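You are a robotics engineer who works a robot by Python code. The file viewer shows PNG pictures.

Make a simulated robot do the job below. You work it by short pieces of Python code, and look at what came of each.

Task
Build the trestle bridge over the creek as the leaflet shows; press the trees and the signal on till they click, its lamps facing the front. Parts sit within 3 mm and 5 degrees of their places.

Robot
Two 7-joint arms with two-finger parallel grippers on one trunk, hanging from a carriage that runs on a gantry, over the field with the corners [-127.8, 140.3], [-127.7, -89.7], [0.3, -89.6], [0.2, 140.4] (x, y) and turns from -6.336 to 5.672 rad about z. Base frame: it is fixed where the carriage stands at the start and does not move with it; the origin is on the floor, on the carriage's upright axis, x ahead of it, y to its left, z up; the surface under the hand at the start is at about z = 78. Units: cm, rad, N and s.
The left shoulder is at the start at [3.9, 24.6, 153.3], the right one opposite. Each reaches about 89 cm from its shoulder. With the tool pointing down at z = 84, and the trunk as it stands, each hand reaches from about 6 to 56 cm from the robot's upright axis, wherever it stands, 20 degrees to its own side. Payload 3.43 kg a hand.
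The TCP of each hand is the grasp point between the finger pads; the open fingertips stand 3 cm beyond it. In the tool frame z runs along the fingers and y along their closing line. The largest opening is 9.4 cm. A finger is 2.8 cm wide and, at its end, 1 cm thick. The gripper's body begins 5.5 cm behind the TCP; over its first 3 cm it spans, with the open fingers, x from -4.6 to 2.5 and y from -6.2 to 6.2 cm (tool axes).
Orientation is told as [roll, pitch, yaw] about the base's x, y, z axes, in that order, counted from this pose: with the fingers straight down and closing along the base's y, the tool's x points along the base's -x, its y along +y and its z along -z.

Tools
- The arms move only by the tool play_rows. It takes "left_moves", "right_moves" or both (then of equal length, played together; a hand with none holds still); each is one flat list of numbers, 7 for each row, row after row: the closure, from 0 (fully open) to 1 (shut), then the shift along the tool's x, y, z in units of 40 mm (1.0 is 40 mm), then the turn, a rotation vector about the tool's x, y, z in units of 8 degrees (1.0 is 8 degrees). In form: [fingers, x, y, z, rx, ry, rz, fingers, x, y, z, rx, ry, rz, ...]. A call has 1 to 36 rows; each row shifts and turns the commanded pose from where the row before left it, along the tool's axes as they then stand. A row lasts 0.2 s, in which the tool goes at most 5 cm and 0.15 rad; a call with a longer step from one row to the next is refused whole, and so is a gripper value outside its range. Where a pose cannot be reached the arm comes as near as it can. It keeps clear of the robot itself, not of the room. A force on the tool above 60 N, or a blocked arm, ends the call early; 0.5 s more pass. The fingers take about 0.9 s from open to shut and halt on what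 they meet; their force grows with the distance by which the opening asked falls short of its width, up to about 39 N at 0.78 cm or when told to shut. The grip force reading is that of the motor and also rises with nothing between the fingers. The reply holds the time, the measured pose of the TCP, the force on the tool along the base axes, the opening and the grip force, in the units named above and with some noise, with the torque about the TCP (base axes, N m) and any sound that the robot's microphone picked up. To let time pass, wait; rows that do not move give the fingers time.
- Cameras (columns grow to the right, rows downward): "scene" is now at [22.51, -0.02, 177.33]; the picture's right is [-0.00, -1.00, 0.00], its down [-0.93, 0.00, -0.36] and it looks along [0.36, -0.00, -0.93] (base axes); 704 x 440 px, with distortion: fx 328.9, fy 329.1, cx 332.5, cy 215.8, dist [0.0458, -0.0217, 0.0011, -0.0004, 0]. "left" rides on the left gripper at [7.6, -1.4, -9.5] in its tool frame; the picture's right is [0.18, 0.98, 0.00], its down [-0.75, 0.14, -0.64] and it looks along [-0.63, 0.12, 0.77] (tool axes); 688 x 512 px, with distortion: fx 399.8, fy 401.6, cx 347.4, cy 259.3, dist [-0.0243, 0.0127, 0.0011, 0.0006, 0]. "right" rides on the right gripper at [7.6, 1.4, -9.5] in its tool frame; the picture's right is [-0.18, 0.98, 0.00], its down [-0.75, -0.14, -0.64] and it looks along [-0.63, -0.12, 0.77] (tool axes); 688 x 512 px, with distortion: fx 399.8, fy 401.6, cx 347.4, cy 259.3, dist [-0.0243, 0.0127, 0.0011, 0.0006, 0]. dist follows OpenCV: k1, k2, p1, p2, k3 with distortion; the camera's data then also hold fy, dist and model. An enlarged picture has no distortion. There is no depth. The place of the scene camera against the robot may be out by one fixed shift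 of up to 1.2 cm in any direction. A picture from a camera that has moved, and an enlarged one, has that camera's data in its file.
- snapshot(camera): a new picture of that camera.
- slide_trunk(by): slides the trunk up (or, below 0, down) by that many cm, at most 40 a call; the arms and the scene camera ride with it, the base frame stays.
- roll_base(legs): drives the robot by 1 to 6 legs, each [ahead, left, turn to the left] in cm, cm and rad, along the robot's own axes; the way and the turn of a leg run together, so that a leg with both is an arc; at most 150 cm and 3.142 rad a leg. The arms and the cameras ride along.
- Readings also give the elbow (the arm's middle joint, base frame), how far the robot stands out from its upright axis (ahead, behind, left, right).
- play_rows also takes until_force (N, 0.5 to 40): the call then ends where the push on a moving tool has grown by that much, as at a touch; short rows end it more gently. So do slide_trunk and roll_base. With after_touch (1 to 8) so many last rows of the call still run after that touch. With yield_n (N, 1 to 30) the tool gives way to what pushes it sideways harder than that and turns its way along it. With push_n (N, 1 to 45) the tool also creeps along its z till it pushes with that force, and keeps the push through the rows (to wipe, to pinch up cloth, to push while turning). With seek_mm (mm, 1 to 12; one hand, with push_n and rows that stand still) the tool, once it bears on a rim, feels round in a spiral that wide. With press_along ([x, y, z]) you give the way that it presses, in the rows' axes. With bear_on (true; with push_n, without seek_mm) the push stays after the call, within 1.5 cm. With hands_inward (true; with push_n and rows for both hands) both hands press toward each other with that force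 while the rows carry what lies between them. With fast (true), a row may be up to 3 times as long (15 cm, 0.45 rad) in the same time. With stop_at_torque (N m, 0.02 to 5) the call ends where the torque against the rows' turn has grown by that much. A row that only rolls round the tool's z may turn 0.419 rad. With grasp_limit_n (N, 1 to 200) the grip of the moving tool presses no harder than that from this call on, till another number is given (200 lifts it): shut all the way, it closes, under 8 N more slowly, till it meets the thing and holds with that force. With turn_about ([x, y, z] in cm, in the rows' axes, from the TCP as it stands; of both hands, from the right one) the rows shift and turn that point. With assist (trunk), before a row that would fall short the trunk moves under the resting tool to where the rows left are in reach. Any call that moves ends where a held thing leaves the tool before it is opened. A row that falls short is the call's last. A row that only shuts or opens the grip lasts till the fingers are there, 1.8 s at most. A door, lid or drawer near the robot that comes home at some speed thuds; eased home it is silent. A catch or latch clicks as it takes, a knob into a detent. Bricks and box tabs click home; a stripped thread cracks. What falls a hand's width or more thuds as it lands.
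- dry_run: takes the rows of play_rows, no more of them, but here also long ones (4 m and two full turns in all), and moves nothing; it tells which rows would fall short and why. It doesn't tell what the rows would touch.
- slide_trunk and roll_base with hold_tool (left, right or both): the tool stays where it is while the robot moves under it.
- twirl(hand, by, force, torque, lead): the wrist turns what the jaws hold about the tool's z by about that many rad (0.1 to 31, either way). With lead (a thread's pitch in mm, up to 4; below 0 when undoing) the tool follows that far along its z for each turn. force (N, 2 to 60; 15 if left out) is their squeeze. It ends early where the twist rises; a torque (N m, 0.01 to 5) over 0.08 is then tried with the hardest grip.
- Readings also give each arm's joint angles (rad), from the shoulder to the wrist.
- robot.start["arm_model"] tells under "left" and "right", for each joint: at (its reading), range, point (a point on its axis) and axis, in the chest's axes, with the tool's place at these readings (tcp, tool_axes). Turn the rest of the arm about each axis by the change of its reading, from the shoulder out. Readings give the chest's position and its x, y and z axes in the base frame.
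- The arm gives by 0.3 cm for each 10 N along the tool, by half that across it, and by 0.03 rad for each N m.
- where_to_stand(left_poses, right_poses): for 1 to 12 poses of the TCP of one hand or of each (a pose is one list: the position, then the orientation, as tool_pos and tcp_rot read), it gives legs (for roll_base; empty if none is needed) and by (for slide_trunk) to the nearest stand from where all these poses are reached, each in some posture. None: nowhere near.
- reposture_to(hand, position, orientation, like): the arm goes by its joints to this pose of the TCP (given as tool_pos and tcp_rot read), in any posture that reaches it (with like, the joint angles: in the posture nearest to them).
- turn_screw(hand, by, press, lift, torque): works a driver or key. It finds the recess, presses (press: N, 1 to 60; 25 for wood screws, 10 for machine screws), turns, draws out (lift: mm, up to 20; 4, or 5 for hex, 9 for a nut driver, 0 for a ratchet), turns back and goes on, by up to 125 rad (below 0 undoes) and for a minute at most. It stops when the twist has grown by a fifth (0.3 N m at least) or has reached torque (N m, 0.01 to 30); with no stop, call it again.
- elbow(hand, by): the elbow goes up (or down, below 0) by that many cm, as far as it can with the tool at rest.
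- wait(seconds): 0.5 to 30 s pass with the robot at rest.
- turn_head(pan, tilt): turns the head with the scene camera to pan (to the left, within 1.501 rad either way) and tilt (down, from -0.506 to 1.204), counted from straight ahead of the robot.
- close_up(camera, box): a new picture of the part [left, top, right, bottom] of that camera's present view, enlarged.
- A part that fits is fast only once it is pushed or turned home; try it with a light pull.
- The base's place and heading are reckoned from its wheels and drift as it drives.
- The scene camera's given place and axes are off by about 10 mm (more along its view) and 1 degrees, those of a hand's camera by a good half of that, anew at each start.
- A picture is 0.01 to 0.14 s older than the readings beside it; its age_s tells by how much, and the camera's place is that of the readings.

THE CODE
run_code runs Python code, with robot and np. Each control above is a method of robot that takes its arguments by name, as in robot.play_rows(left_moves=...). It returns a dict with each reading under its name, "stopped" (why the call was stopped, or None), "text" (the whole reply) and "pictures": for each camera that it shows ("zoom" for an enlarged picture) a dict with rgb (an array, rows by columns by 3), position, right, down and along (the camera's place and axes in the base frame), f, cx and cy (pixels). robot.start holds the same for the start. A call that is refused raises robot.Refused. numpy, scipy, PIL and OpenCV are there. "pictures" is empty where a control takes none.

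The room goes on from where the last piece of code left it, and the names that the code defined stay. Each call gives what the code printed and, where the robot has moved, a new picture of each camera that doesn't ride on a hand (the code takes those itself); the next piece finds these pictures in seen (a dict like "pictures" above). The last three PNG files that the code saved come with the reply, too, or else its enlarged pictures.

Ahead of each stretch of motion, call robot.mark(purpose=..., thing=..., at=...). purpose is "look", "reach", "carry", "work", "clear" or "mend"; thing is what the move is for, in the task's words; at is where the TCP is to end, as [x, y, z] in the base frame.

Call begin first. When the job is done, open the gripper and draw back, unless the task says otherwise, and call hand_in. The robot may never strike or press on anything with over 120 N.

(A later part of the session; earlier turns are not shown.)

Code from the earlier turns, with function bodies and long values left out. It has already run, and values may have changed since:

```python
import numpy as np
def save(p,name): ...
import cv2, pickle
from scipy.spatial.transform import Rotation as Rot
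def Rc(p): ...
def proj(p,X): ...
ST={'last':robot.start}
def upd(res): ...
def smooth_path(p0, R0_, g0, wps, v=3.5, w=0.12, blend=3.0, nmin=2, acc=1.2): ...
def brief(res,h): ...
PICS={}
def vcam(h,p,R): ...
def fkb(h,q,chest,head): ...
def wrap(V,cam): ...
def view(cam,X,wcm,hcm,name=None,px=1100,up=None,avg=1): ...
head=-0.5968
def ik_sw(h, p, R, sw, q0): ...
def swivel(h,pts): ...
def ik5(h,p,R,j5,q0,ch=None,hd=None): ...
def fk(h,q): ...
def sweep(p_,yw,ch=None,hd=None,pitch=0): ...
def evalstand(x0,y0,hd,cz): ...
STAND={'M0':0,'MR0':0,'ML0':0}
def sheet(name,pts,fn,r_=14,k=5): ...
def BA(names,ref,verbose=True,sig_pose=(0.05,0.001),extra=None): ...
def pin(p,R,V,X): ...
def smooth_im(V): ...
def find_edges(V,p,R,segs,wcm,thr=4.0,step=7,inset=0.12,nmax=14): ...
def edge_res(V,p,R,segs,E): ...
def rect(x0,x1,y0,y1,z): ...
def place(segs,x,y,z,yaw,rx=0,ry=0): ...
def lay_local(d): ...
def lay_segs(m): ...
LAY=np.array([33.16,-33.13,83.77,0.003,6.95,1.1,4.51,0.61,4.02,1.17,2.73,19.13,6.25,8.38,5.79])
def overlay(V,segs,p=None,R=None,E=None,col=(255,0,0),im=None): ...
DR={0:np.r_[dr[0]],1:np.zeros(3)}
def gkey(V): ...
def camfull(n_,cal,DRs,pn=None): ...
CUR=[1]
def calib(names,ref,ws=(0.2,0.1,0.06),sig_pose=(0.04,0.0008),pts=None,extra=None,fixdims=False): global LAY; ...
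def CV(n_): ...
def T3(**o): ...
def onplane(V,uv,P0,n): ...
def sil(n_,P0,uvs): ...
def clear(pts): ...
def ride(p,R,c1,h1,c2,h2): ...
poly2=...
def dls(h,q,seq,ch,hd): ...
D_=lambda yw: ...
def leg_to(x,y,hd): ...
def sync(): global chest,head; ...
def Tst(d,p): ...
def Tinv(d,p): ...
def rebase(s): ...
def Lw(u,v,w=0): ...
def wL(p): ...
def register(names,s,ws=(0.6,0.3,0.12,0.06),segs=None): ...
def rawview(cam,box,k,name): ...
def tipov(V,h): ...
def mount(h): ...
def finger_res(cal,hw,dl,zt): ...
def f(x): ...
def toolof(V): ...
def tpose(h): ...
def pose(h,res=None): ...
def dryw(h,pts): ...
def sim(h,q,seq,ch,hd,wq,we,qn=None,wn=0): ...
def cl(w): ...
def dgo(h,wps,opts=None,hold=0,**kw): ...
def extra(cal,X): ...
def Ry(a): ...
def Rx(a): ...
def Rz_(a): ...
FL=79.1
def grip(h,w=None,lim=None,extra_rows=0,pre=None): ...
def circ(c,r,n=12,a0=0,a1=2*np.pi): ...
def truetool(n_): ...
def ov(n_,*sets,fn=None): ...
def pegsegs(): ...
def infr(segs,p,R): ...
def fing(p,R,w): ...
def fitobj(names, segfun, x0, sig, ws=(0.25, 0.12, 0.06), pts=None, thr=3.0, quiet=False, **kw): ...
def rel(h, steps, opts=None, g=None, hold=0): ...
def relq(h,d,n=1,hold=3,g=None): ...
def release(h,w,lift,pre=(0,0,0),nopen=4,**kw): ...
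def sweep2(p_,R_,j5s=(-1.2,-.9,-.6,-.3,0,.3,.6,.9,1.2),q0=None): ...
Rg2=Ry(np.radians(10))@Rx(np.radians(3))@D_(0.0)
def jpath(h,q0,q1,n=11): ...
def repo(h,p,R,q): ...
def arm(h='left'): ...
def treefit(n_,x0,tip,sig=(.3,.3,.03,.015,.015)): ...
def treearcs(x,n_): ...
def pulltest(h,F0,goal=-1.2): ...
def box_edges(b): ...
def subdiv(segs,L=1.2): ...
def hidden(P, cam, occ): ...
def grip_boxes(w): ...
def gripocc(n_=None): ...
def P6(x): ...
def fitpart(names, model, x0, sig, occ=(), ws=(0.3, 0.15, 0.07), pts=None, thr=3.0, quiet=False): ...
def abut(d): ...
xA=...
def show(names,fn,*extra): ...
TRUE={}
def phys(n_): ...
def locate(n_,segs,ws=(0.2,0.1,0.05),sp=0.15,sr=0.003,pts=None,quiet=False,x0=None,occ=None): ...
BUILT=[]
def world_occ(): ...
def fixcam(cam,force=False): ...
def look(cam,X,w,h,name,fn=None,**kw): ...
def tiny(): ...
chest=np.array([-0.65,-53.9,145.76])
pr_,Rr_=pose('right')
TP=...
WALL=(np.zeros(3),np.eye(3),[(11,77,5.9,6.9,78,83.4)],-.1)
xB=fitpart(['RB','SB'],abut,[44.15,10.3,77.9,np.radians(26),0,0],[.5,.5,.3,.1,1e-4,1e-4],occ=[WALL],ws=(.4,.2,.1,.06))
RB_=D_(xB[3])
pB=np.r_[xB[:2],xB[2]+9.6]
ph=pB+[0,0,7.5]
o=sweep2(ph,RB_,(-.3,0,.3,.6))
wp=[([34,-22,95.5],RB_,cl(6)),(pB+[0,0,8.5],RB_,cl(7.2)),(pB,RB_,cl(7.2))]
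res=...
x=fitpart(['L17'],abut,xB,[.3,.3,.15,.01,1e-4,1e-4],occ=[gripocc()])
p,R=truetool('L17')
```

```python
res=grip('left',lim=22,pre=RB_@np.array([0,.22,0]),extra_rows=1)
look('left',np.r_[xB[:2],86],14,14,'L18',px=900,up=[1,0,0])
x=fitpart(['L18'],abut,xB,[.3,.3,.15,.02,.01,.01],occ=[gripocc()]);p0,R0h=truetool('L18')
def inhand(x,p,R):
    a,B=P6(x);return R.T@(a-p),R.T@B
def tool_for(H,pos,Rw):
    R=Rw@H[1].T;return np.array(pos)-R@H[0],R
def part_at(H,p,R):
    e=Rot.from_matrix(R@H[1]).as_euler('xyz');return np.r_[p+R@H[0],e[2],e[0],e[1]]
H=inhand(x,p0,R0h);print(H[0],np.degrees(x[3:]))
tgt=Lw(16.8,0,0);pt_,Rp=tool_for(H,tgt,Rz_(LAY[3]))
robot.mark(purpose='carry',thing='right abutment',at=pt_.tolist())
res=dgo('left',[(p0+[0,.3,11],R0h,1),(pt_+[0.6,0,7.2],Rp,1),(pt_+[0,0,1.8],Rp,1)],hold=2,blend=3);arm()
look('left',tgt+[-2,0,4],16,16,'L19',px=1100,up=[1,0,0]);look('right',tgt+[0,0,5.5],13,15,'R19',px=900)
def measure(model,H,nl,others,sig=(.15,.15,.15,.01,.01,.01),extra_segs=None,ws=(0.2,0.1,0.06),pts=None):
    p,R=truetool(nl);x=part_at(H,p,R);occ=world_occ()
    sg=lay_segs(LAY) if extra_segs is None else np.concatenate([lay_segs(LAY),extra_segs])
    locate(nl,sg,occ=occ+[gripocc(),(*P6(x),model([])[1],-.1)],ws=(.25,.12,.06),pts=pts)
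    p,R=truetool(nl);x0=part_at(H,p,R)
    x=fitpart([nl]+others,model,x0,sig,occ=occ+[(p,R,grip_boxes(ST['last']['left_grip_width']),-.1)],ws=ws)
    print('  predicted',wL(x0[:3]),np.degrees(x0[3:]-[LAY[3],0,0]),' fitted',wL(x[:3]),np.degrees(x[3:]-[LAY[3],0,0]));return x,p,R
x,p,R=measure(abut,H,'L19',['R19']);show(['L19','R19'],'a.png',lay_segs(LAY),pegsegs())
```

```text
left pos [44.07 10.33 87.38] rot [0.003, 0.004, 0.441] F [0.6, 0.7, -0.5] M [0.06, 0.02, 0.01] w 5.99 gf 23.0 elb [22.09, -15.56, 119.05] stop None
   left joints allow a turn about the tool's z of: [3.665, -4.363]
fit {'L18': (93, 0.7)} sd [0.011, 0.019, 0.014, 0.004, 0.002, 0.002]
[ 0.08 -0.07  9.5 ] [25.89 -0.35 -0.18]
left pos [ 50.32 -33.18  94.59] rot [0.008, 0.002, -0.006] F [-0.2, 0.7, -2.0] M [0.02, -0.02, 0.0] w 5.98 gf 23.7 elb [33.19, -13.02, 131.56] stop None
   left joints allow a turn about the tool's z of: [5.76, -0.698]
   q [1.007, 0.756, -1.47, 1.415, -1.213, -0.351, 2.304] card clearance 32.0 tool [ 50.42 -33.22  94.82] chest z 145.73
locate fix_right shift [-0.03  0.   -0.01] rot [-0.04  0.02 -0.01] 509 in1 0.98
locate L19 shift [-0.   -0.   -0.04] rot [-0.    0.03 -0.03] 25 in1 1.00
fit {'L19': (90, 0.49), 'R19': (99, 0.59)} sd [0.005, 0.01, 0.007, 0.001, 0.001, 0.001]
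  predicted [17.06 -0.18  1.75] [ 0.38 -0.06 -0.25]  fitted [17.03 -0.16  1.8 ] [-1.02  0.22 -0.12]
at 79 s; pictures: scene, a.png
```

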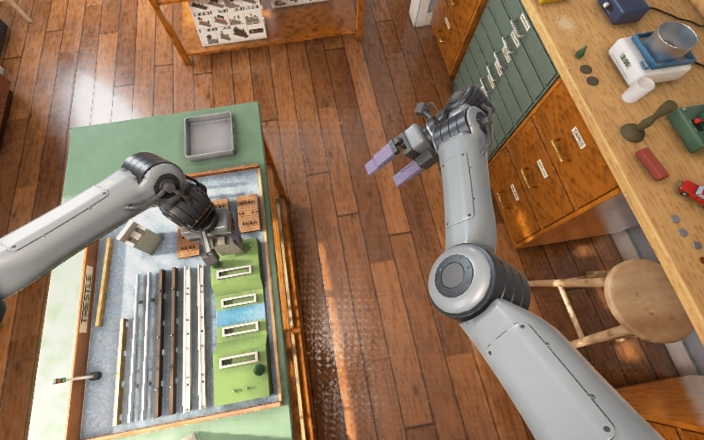

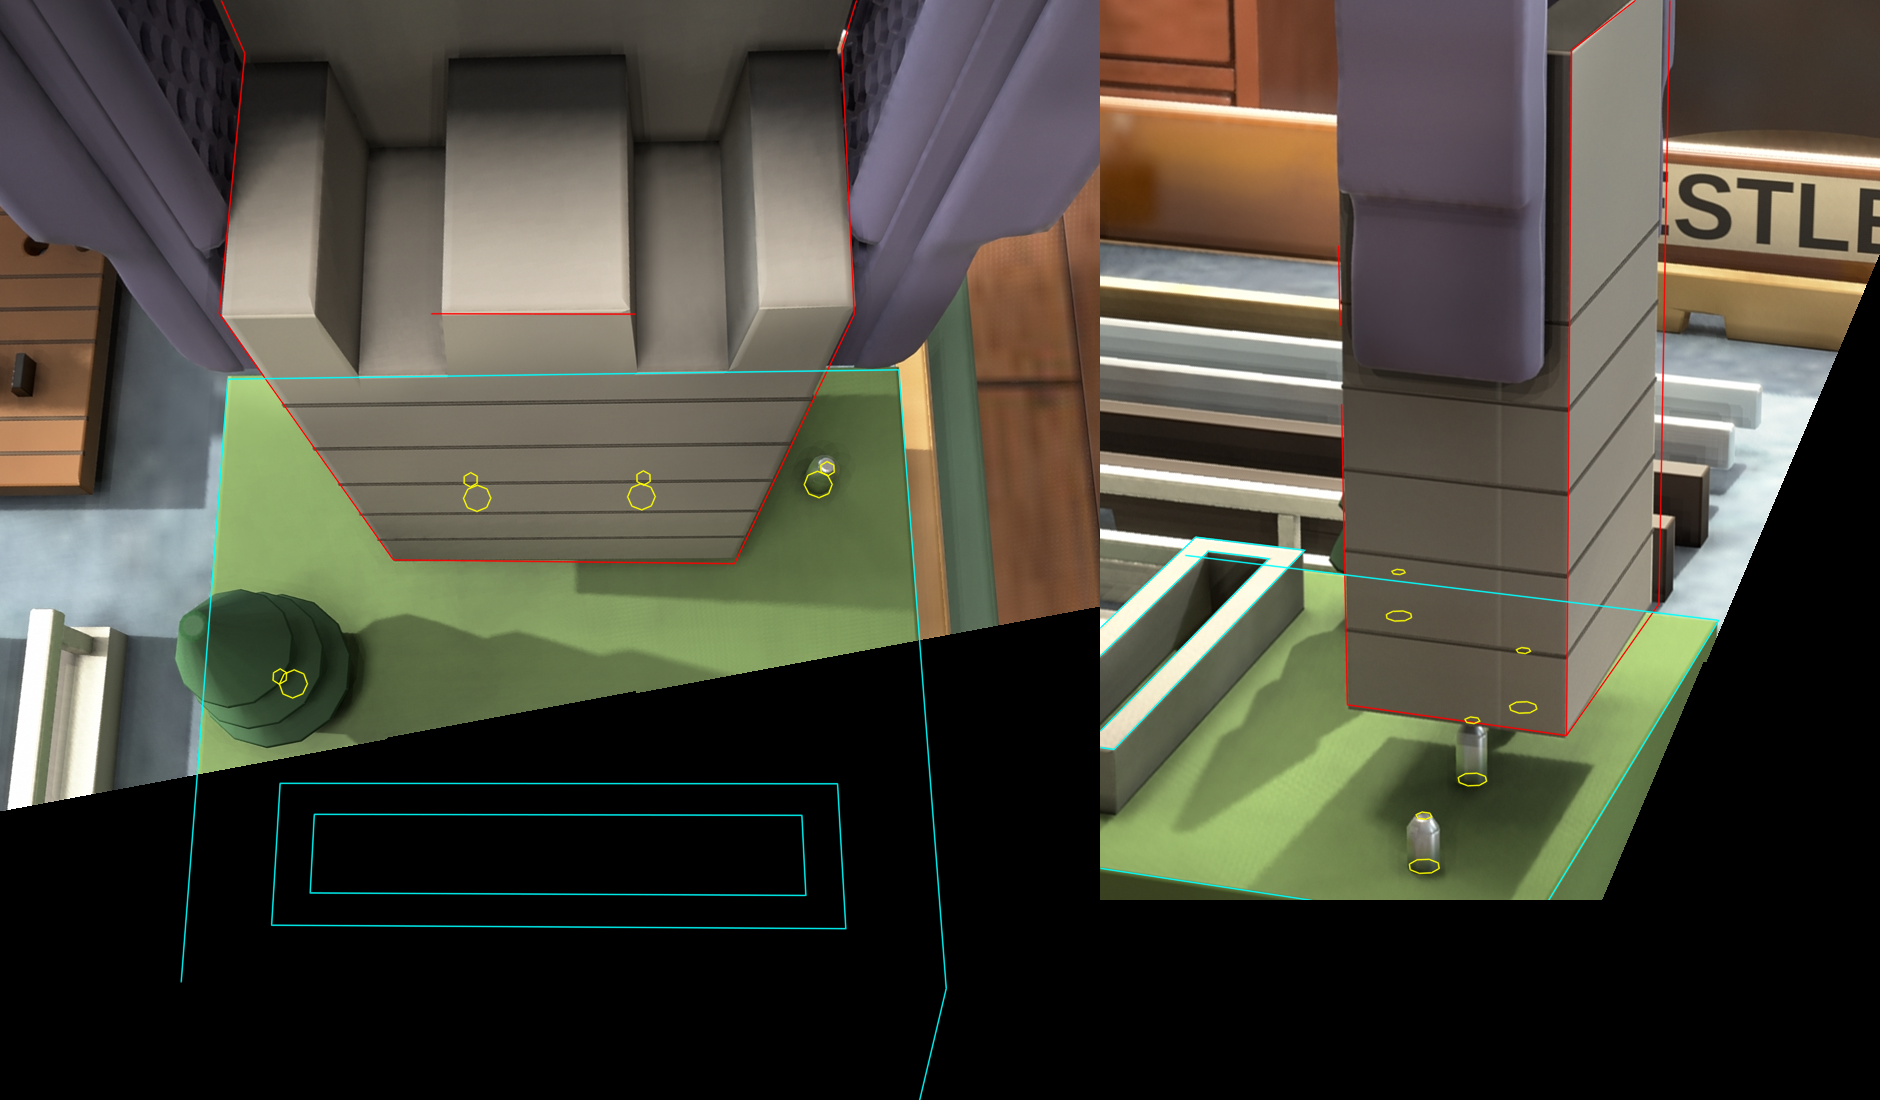

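```python
occ=world_occ()+[(p,R,grip_boxes(5.98),-.1)]
x0=np.r_[x[:3],LAY[3]+.005,0,0,1.8,2.8,11.25,9.2,1.05]
x=fitpart(['L19','R19'],abut,x0,[.15,.15,.15,.02,.01,.01,.1,.05,.1,.1,.05],occ=occ,ws=(.2,.12,.06,.04));print(wL(x[:3]),np.degrees(x[3:6]-[LAY[3],0,0]),x[6:]);show(['L19','R19'],'a.png')
```

```text
fit {'L19': (91, 0.88), 'R19': (97, 0.88)} sd [0.004, 0.007, 0.006, 0.001, 0.001, 0.001, 0.004, 0.005, 0.014, 0.021, 0.019]
[17.01 -0.13  1.73] [ 0.21  0.29 -0.06] [ 1.81  2.81 11.29  9.18  1.01]
at 79 s; pictures: a.png
```

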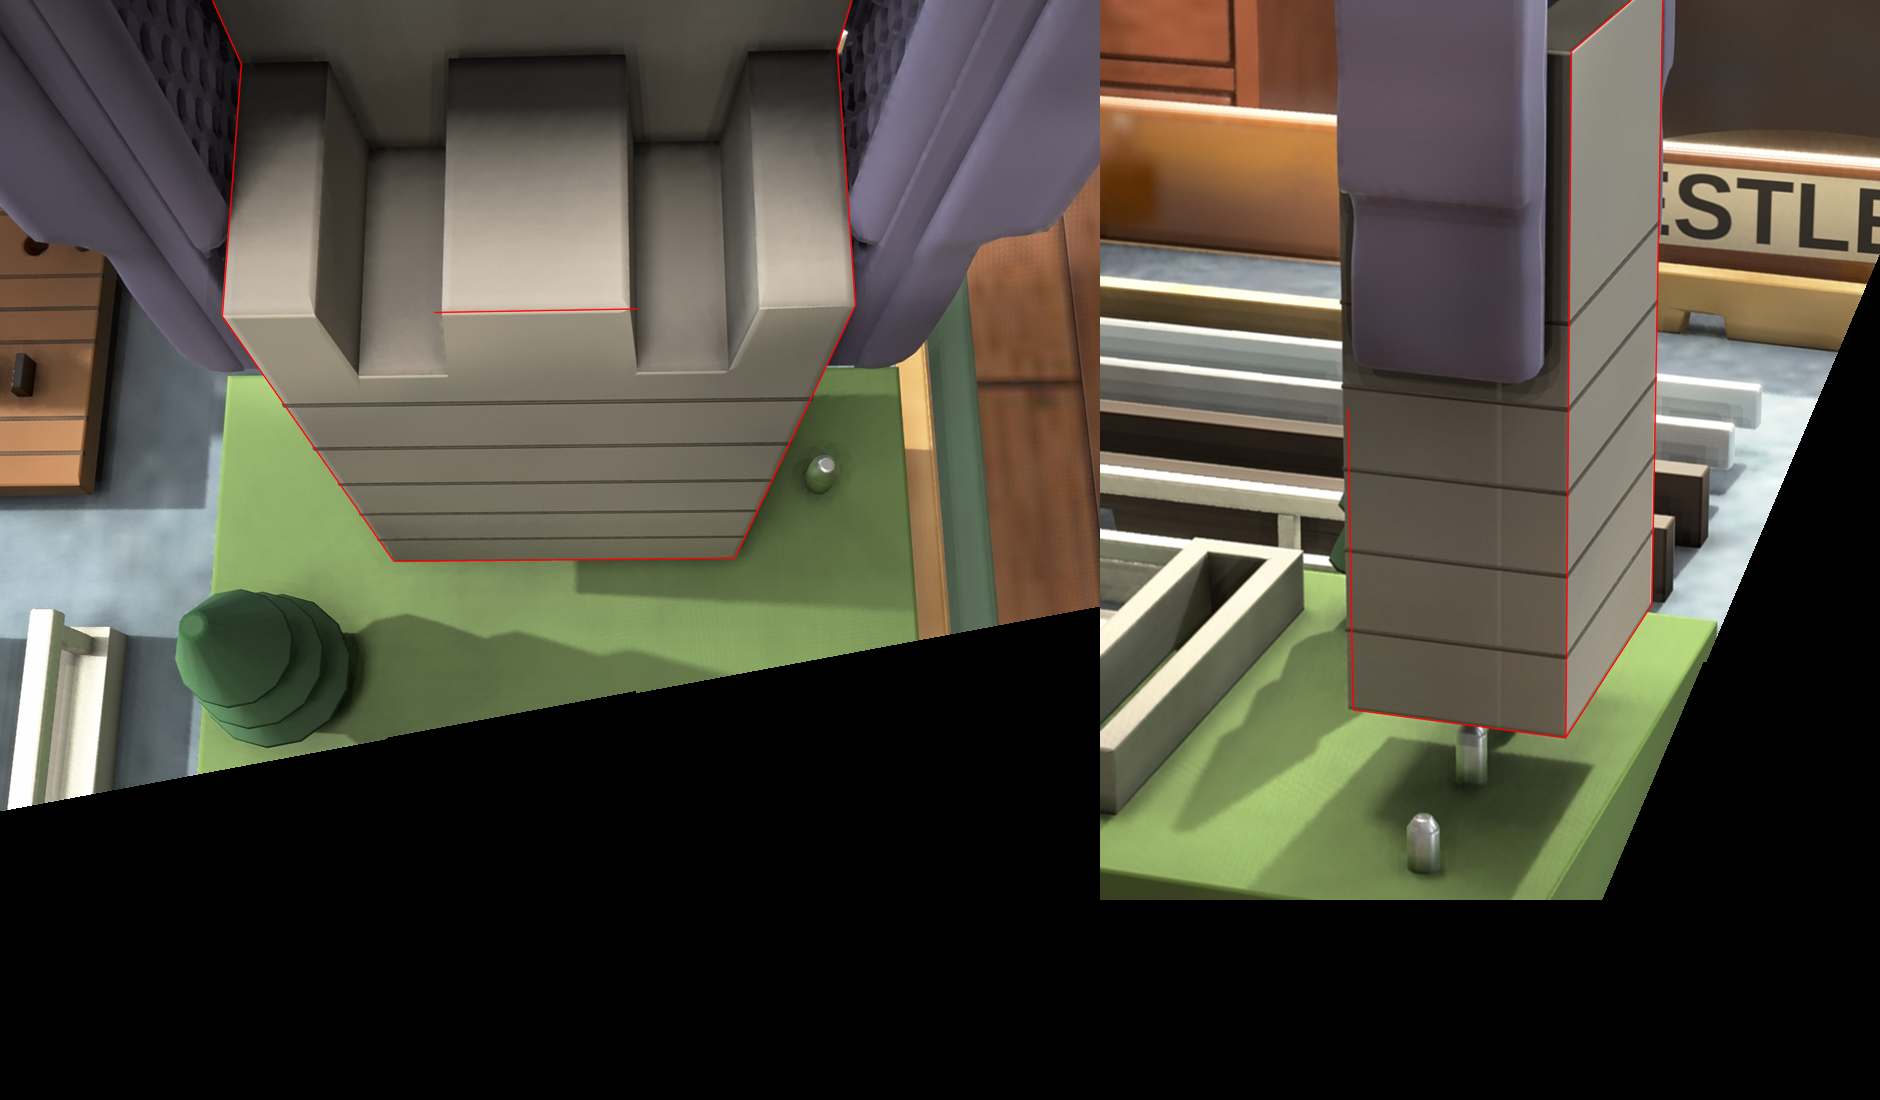

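```python
AB=[1.8,2.8,11.3,9.2,1.0]
def setdown(x,goal,extra=0.12,uf=4,first=0.35,step=0.16,rot=True):
    # goal: pose6 in base ; correct, then go straight down
    p,R=pose('left');a,A_=P6(x);b,B_=P6(goal);w=Rot.from_matrix(B_@A_.T).as_rotvec()*(1 if rot else 0)
    d=(b-a)-np.cross(w,a-p);dz=-d[2];print('correct',d[:2],'down',round(dz,2),'turn',np.degrees(w))
    rest=dz-first+extra
    return rel('left',[([d[0],d[1],-first],2,w),([0,0,-rest],max(2,int(np.ceil(rest/step))))],{'until_force':uf},hold=1)
def LP(u,v,w,yaw=0):return np.r_[Lw(u,v,w),LAY[3]+yaw,0,0]
res=setdown(x,LP(16.8,0,0))
look('right',tgt+[0,0,5.5],13,15,'R20',px=800);x=fitpart(['R20'],abut,LP(16.8,0,0),[.05,.05,.5,.005,.005,.005],occ=world_occ()+[gripocc()],ws=(.2,.1,.05));print(wL(x[:3]));show(['R20'],'a.png')
```

```text
correct [-0.2   0.18] down 1.73 turn [-0.29  0.06 -0.21]
left pos [ 50.23 -32.8   92.92] rot [-0.005, 0.001, -0.01] F [1.0, -0.3, -2.9] M [-0.04, -0.06, 0.05] w 5.98 gf 22.9 elb [32.6, -13.02, 131.18] stop stopped in row 13 (left hand): the force on the tool changed by as much as was asked; the commanded pose now lies on the row's line, as far along as the tool got
   left joints allow a turn about the tool's z of: [5.585, -0.873] | stopped in row 13 (left hand): the force on the tool changed by as much as was asked; the commanded pose now lies on the row's line, as far along as the tool got
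   moved [-0.33  0.4  -1.55]
locate fix_right shift [-0.    0.    0.01] rot [-0.01  0.   -0.  ] 509 in1 0.98
fit {'R20': (105, 0.93)} sd [0.011, 0.039, 0.022, 0.001, 0.003, 0.001]
[16.84  0.08  0.06]
at 82 s; pictures: scene, a.png
```

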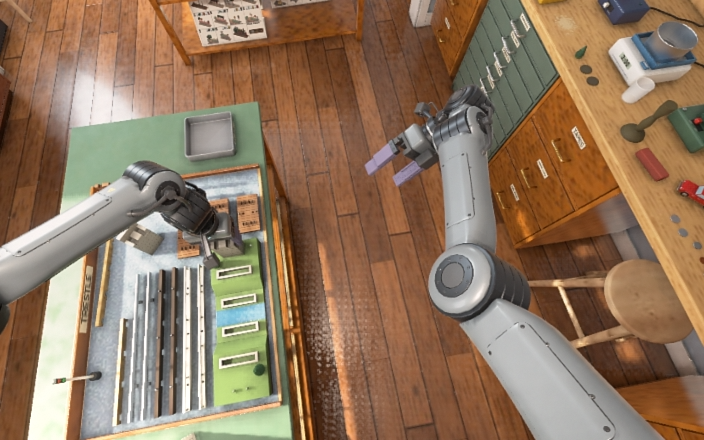

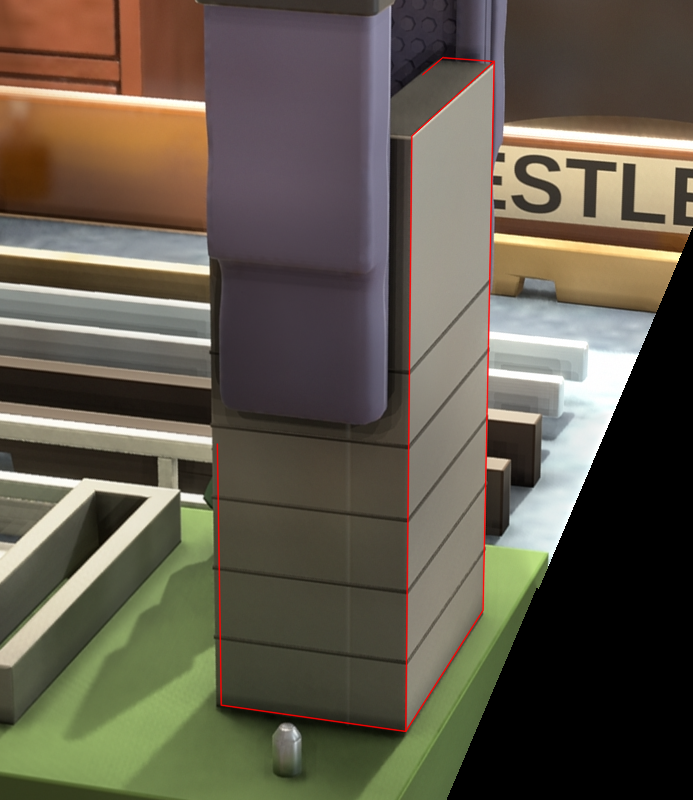

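```python
robot.mark(purpose='clear',thing='right abutment',at=(pose('left')[0]+[0,0,7.5]).tolist())
res=release('left',7.4,[[0,0,7.5]],pre=[0,0,-.05],v=2.8,acc=.8);arm()
look('right',tgt+[0,0,5.5],13,15,'R21',px=800);look('scene',tgt+[0,0,5.5],13,15,'S21',px=700)
x=fitpart(['R21','S21'],abut,LP(16.8,0,0),[.2,.2,.2,.02,.01,.01],occ=world_occ()+[gripocc()],ws=(.2,.1,.05));print(wL(x[:3]),np.degrees(x[3:]-[LAY[3],0,0]));show(['R21','S21'],'a.png')
BUILT.append((np.r_[wL(x[:3]),x[3]-LAY[3],0,0],abut))
xA=fitpart(['SA'],abut,xA[:6],[.3,.3,.02,.03,1e-4,1e-4],ws=(.15,.06));xA_L=np.r_[wL(xA[:3]),xA[3]-LAY[3]];print(xA_L)
def restand(x,y,hd,thing,dz=0):
    global chest
    sync();p,R=pose('left');robot.mark(purpose='reach',thing=thing,at=ride(p,R,chest,head,np.array([x,y,chest[2]+dz]),hd)[0].tolist())
    res=upd(robot.roll_base(legs=[leg_to(x,y,hd)]));print(res['stopped'],res['robot x, y, heading'])
    if dz:res=upd(robot.slide_trunk(by=dz));print(res['stopped'])
    sync();brief(res,'left');CUR[0]=max(DR)+1;DR[CUR[0]]=np.zeros(3);TRUE.clear()
    for cam,wh in (('right',(44,20)),('scene',(22,46))):
        n_='%s_st%d'%(cam,CUR[0]);view(cam,Lw(0,0,0),*wh,n_,px=1600);STAND[n_]=CUR[0]
    return ['right_st%d'%CUR[0],'scene_st%d'%CUR[0]]
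lg=leg_to(-.6,-22,-.75);th=lg[2]
print(lg,'x on the way',[round(chest[0]+sum((Rz_(head+th*(j+.5)/20)@[lg[0],lg[1],0])[0]/20 for j in range(i)),1) for i in range(0,21,4)])
```

```text
left pos [ 50.21 -32.8  100.37] rot [-0.005, 0.001, -0.01] F [-0.3, -0.4, 0.8] M [-0.01, -0.01, -0.01] w 7.44 gf 0.1 elb [33.36, -11.34, 135.21] stop None
   left joints allow a turn about the tool's z of: [5.76, -0.698]
   q [1.121, 0.833, -1.497, 1.567, -1.293, -0.291, 2.403] card clearance 33.9 tool [ 50.22 -32.98 100.4 ] chest z 145.7
locate fix_right shift [-0.   -0.01 -0.01] rot [-0.01 -0.01 -0.01] 509 in1 0.98
locate fix_scene shift [ 0.   -0.   -0.02] rot [ 0.    0.01 -0.01] 690 in1 0.98
fit {'R21': (119, 0.75), 'S21': (106, 0.61)} sd [0.005, 0.009, 0.006, 0.002, 0.001, 0.001]
[16.8   0.   -0.09] [-1.07 -0.25  0.01]
fit {'SA': (132, 0.89)} sd [0.01, 0.013, 0.019, 0.003, 0.0, 0.0]
[23.81 23.78 -4.41  0.95]
[-14.199445362843722, 29.083901679133987, -0.5885009414178191] x on the way [np.float64(-0.6), np.float64(-2.1), np.float64(-2.9), np.float64(-2.9), np.float64(-2.1), np.float64(-0.6)]
at 85 s; pictures: scene, a.png
```

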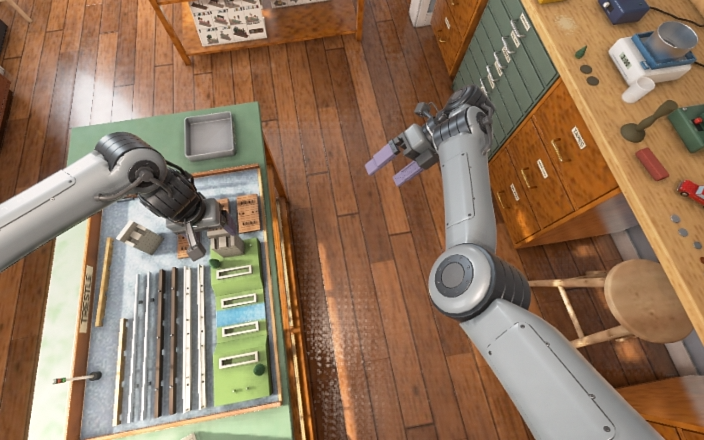

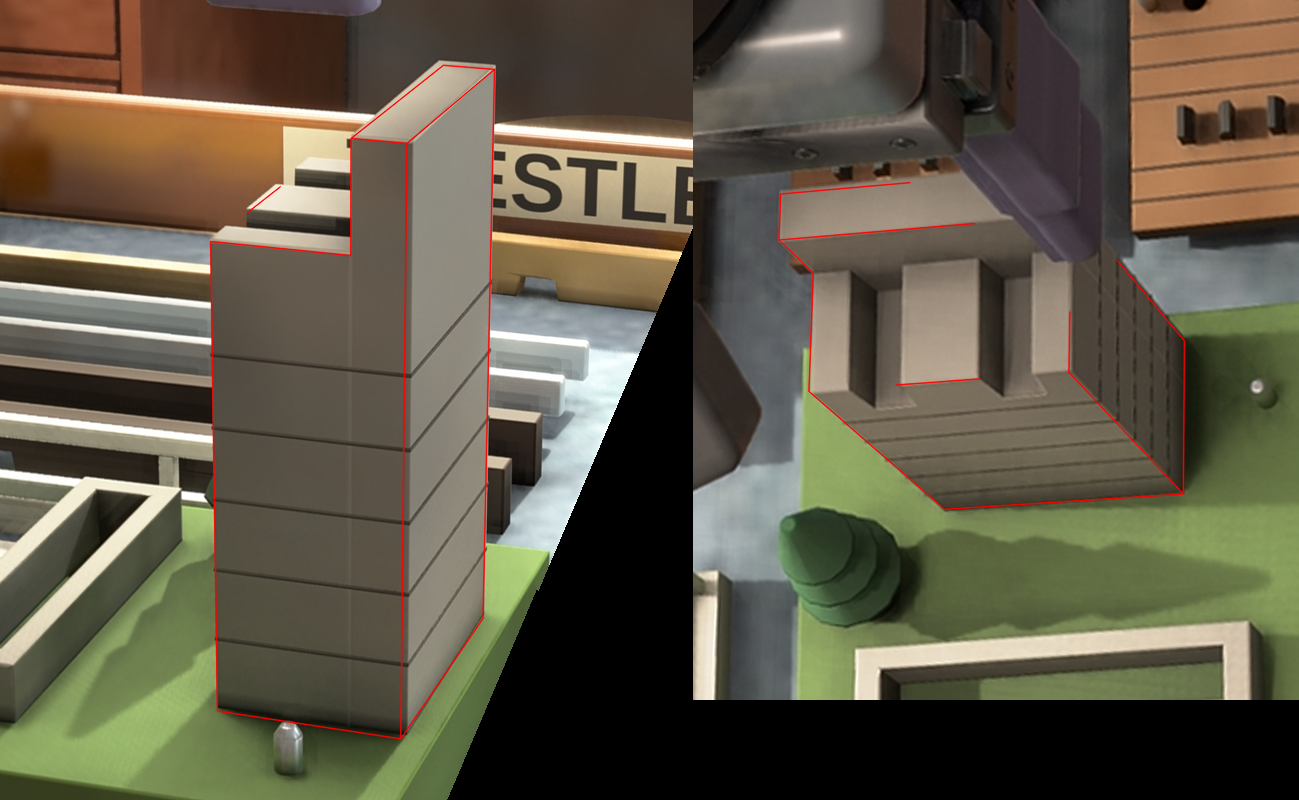

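```python
x=fitpart(['R21','S21','L19'][:2],abut,np.r_[LP(16.8,0,0),1.85,2.8,11.3,9.2,1.05],[.1,.1,.02,.01,.002,.002,.1,.05,.1,.1,.05],occ=world_occ()[:2]+[gripocc()],ws=(.1,.05));print(wL(x[:3]),np.degrees(x[3]-LAY[3]),x[6:])
BUILT[-1]=(np.r_[wL(x[:3]),x[3]-LAY[3],0,0],abut)
nm=restand(-.6,-22,-.75,'stand for the left abutment and the bents')
register(nm,CUR[0],ws=(0.5,0.3,0.15,0.08));rebase(CUR[0])
ov(nm[0],lay_segs(LAY),fn='a.png');ov(nm[1],lay_segs(LAY),fn='b.png');None
```

```text
fit {'R21': (164, 0.87), 'S21': (112, 0.95)} sd [0.004, 0.008, 0.009, 0.001, 0.001, 0.001, 0.003, 0.005, 0.011, 0.013, 0.007]
[16.81  0.   -0.02] -0.18161768495269018 [ 1.85  2.8  11.31  9.17  1.11]
chest [ -0.84 -53.95 145.7 ] head -0.1616 scene cam [ 21.55 -57.59 169.7 ]
None [-0.75, -21.99, -0.753]
chest [ -0.72 -22.05 145.66] head -0.7554 scene cam [ 15.74 -37.61 169.71]
left pos [ 53.44 -33.13 100.37] rot [-0.008, -0.001, -0.602] F [0.6, -0.4, -0.7] M [0.02, 0.02, -0.04] w 7.44 gf 0.0 elb [51.56, -5.46, 134.78] stop None
register [-0.17  0.07] -0.04 902 med 0.34
rebased by [-0.17  0.07] -0.04 LAY [ 33.39 -33.04  83.52] -0.18
at 87 s; pictures: scene, a.png, b.png
```

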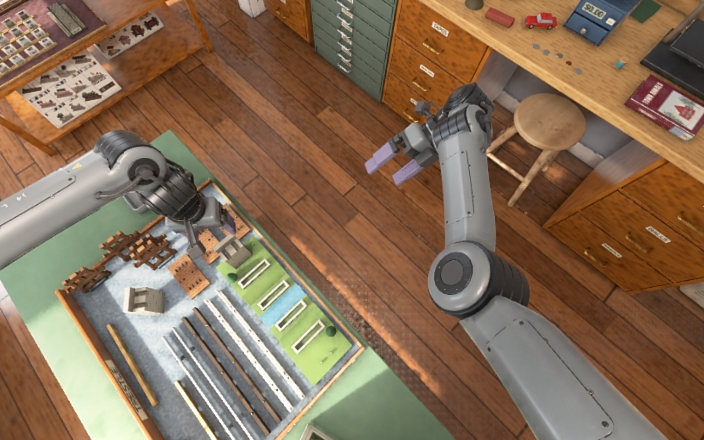

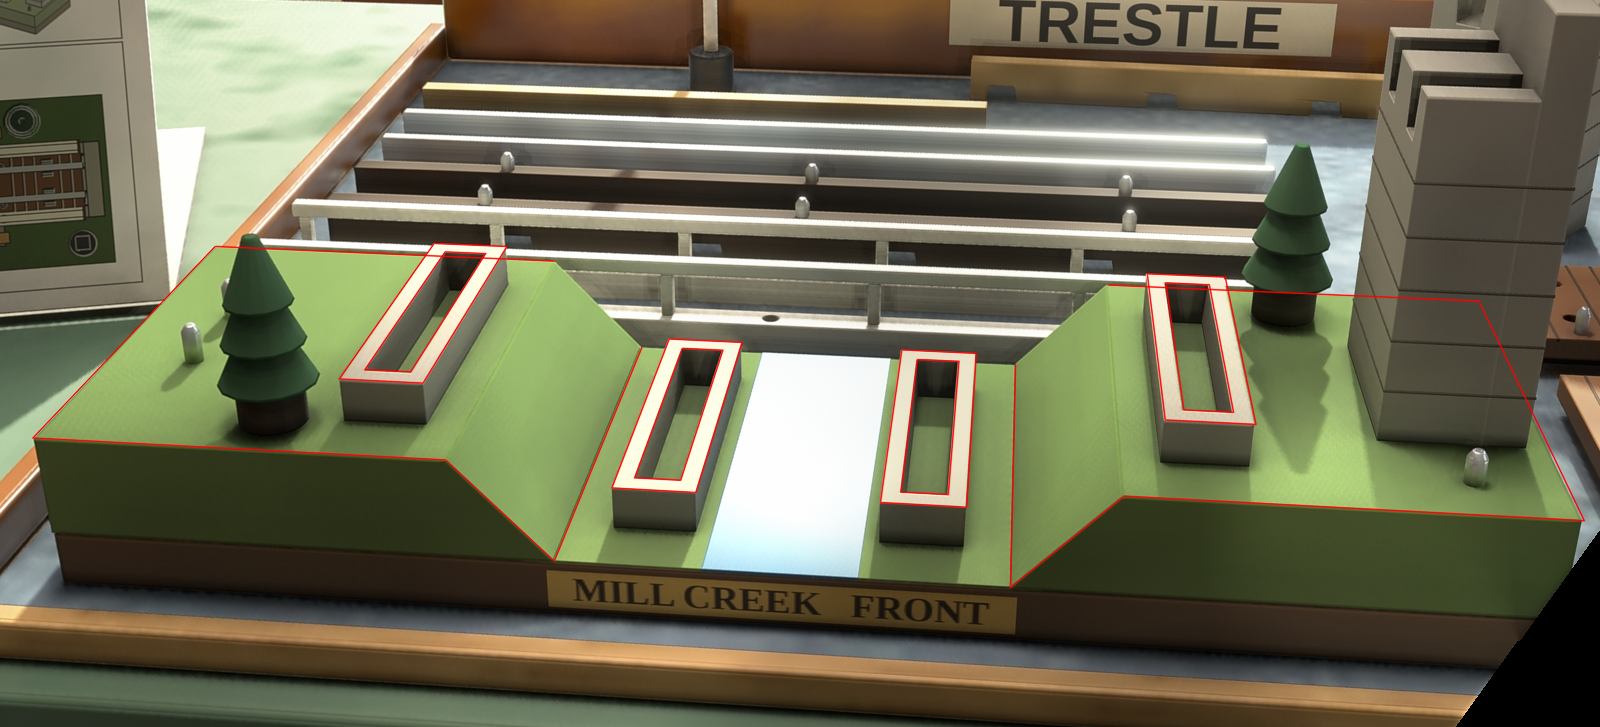

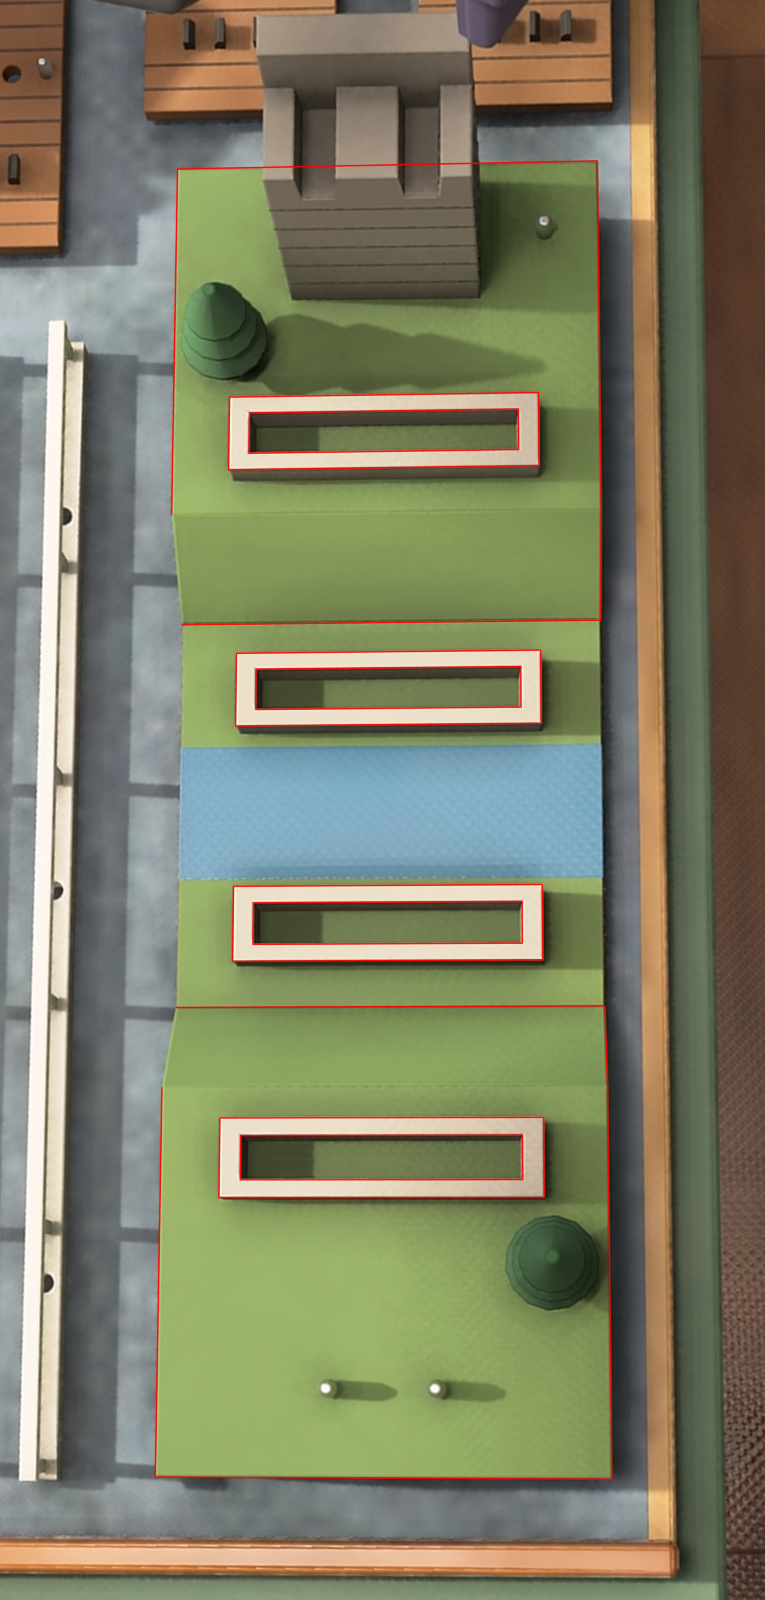

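```python
AB=[1.85,2.8,11.3,9.2,1.1]
look('scene',[70,-9,85],30,18,'SBE',px=1500);look('scene',[35,-12,80],36,46,'SLP',px=1800);look('right',[68,-14,85],18,18,'RBE',px=1000);look('right',[33,-12,81],44,12,'RLP',px=2000)
look('scene',[57,-9,85],16,16,'SA',px=700)
xA=fitpart(['SA'],abut,np.r_[Lw(*xA_L[:3]),xA_L[3]+LAY[3],0,0],[.3,.3,.02,.03,1e-4,1e-4],ws=(.2,.1,.05));print(xA[:3],np.degrees(xA[3]))
RA_=D_(xA[3]-np.pi);pA=np.r_[xA[:2],FL+8.3];pN=Lw(-16.8,0,8.3);RN=D_(LAY[3])
okk=dryw('left',[(pA+[0,0,9],RA_),(pA,RA_),(pA+[0,0,9],RA_),([36,-20,96.5],D_(-1.1)),(pN+[0,0,4.5],RN),(pN,RN),(pN+[0,0,7],RN)])
save(PICS['SBE'],'a.png');save(PICS['RBE'],'b.png')
if okk:
    robot.mark(purpose='reach',thing='left abutment',at=pA.tolist())
    res=dgo('left',[(pA+[0,0,10],RA_,cl(7.3)),(pA,RA_,cl(7.3))],hold=1,blend=3.5);arm()
    look('left',np.r_[xA[:2],86],14,14,'L22',px=900,up=[1,0,0])
    x=fitpart(['L22'],abut,xA,[.3,.3,.15,.01,1e-4,1e-4],occ=[gripocc()]);show(['L22'],'c.png');p,R=truetool('L22');print('in tool',R.T@(x[:3]-p))
```

```text
locate fix_scene shift [-0.01  0.01  0.01] rot [-0.01 -0.    0.01] 695 in1 0.99
locate fix_right shift [-0.   -0.06  0.11] rot [-0.08  0.01 -0.04] 449 in1 0.98
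fit {'SA': (161, 0.86)} sd [0.011, 0.008, 0.019, 0.002, 0.0, 0.0]
[57.3  -9.29 79.13] 54.312030884550055
left hand would fall short: row 5, 6, 7 (row 5: joint 5, 7 at its end (1 is at the shoulder); short by 13.0 cm and 0.611 rad; another posture of the arm reaches the last pose; with assist the robot looks for a place from which the rows are in reach)
at 87 s; pictures: scene, a.png, b.png
```

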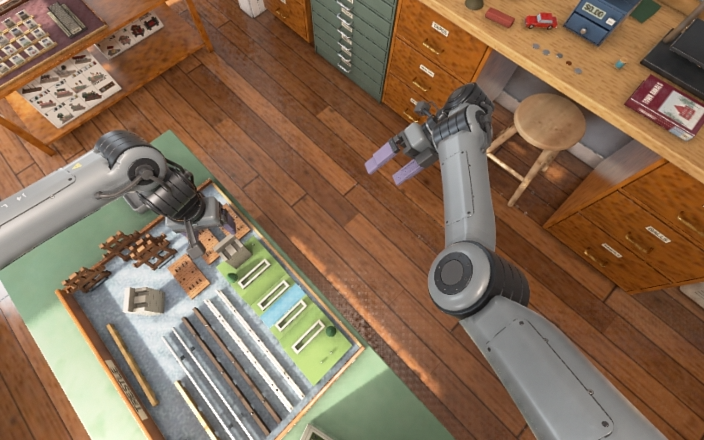

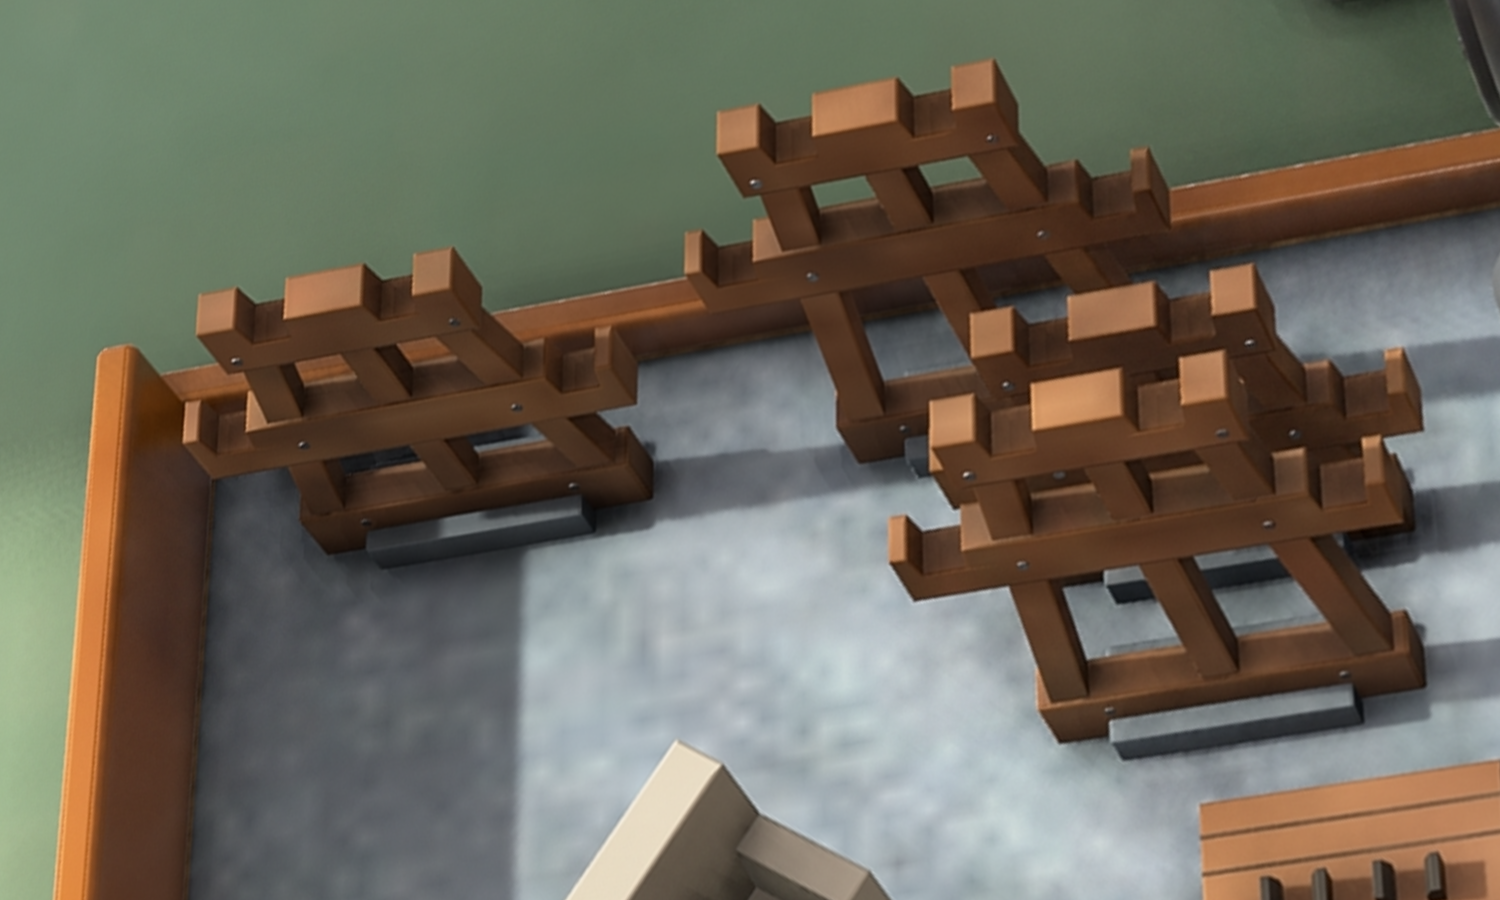

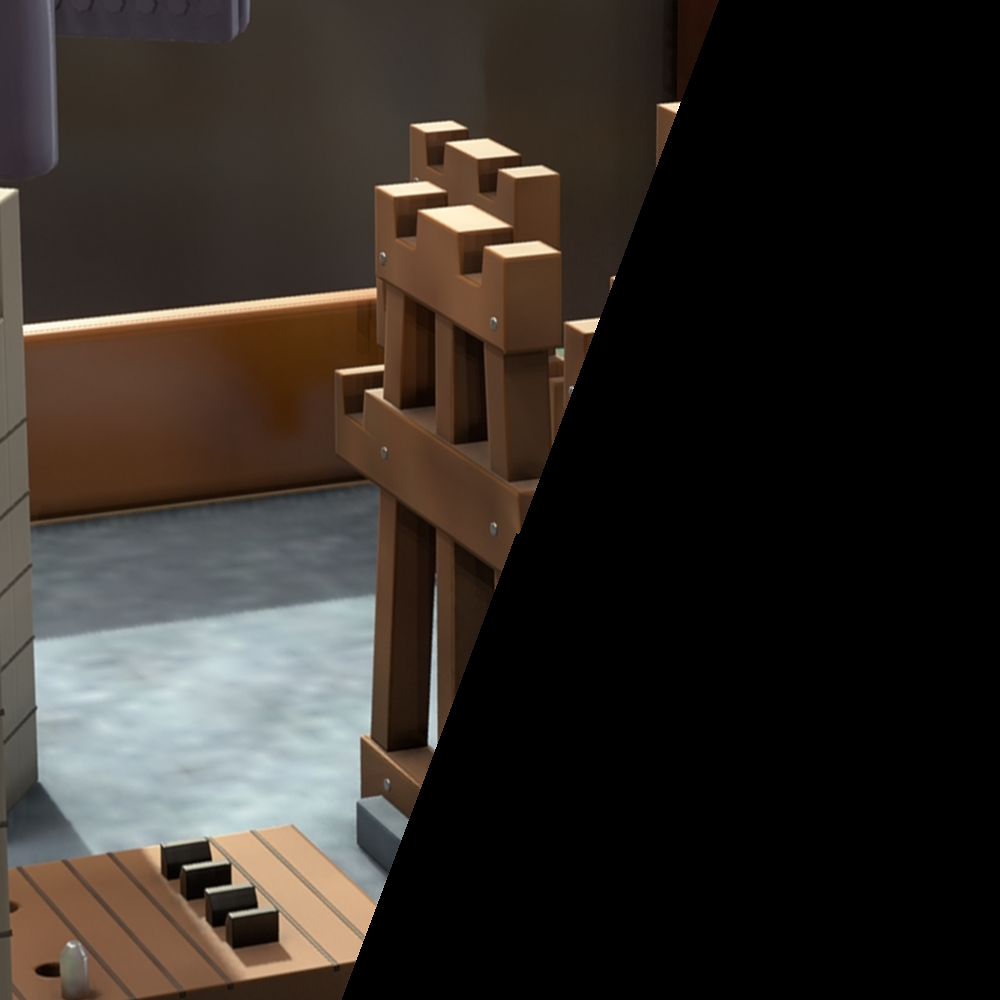

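```python
chM_=np.array([-0.7,-53.9,145.75]);hM_=-0.1616
cases=[([0.585,-0.126,-0.216,1.204,0.072,-1.803,0.18],[],[-0.037,-0.19,0.281,1.984,-0.503,-1.934,0.48]),
([-0.037,-0.19,0.281,1.984,-0.503,-1.934,0.48],[([36,-15,100],D_(.8))],[0.024,0.059,1.105,1.688,0.007,-1.751,0.616]),
([-0.374,-0.024,1.018,1.946,0.562,-1.845,-1.396],[],[-0.178,-0.089,1.133,1.585,0.499,-1.466,-1.47]),
([-0.127,-0.086,1.183,1.473,0.454,-1.367,-1.47],[([15,2,90],Rg2),([21,-9,92],Rz_(.15)@Rg2),([24,-25,92],Rz_(.3)@Rg2)],[-0.536,0.108,-0.351,1.983,0.873,-1.6,0.099]),
([-0.504,0.318,-0.499,2.157,0.909,-1.758,0.283],[([34,-22,95.5],RB_),([44,10,96],RB_)],[0.367,0.449,0.922,0.737,0.178,-1.306,-0.562]),
([0.367,0.449,0.922,0.737,0.178,-1.306,-0.562],[([44,10.6,98.4],RB_),([50.9,-33,100.2],D_(0))],[1.007,0.756,-1.47,1.415,-1.213,-0.351,2.304])]
def simcase(c,**kw):
    pa,Ra,_=fkb('left',np.array(c[0]),chM_,hM_);pb,Rb,_=fkb('left',np.array(c[2]),chM_,hM_)
    seq=smooth_path(pa,Ra,0,[(a,b,0) for a,b in c[1]]+[(pb,Rb,0)]);return sim('left',c[0],seq,chM_,hM_,**kw)[-1]
print('real',[c[2][4] for c in cases])
for we in (0.1,0.2,0.5):print(we,[round(float(simcase(c,wq=[1]*7,we=we)[0][4]),2) for c in cases])
RA_=D_(xA[3]-np.pi);o=sweep2(pA+[0,0,9],RA_,(-.6,-.3,0,.3,.6),q0=[0,.3,.8,1.6,0,-1.6,-2.2]);sweep2(pN+[0,0,2],RN,(-.6,-.3,0,.3,.6,.9),q0=[-.2,.3,-.6,1.9,0,-1.5,1.4]);None
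```

```text
real [-0.503, 0.007, 0.499, 0.873, 0.178, -1.213]
0.1 [-0.05, -0.29, 0.5, 0.65, 0.01, 1.47]
0.2 [0.99, -0.31, 0.39, 0.65, 0.01, 1.47]
0.5 [0.99, -0.29, -0.44, 0.59, 0.01, 1.47]
  j5 -0.6 [ 0.08 -0.08  0.91  1.76 -0.6  -1.78 -1.75] elb [ 22.32 -10.42 111.98] clear 12.8
  j5 -0.3 [ 0.03 -0.06  0.8   1.78 -0.3  -1.76 -1.94] elb [ 21.52  -8.7  111.78] clear 11.5
  j5 0 [-0.02 -0.02  0.69  1.78  0.   -1.76 -2.13] elb [ 21.31  -7.02 111.71] clear 11.0
  j5 0.3 [-0.05  0.03  0.59  1.78  0.3  -1.76 -2.32] elb [ 21.73  -5.38 111.78] clear 11.2
  j5 0.6 [-0.07  0.1   0.49  1.76  0.6  -1.78 -2.51] elb [ 22.74  -3.78 111.98] clear 12.2
  j5 -0.6 [-0.33  0.19 -0.65  2.02 -0.6  -1.66  2.02] elb [ 16.02   2.18 113.01] clear 7.4
  j5 -0.3 [-0.29  0.25 -0.76  2.03 -0.3  -1.65  1.84] elb [ 18.05   2.96 113.11] clear 9.5
  j5 0 [-0.25  0.31 -0.87  2.04  0.   -1.65  1.66] elb [ 20.02   3.1  113.15] clear 11.3
  j5 0.3 [-0.19  0.34 -0.99  2.03  0.3  -1.65  1.48] elb [ 21.92   2.59 113.11] clear 12.2
  j5 0.6 [-0.11  0.36 -1.12  2.02  0.6  -1.66  1.3 ] elb [ 23.77   1.44 113.01] clear 12.9
  j5 0.9 [-0.02  0.36 -1.25  2.    0.9  -1.69  1.12] elb [ 25.63  -0.35 112.92] clear 13.7
at 87 s; pictures: none, as the robot has not moved
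```

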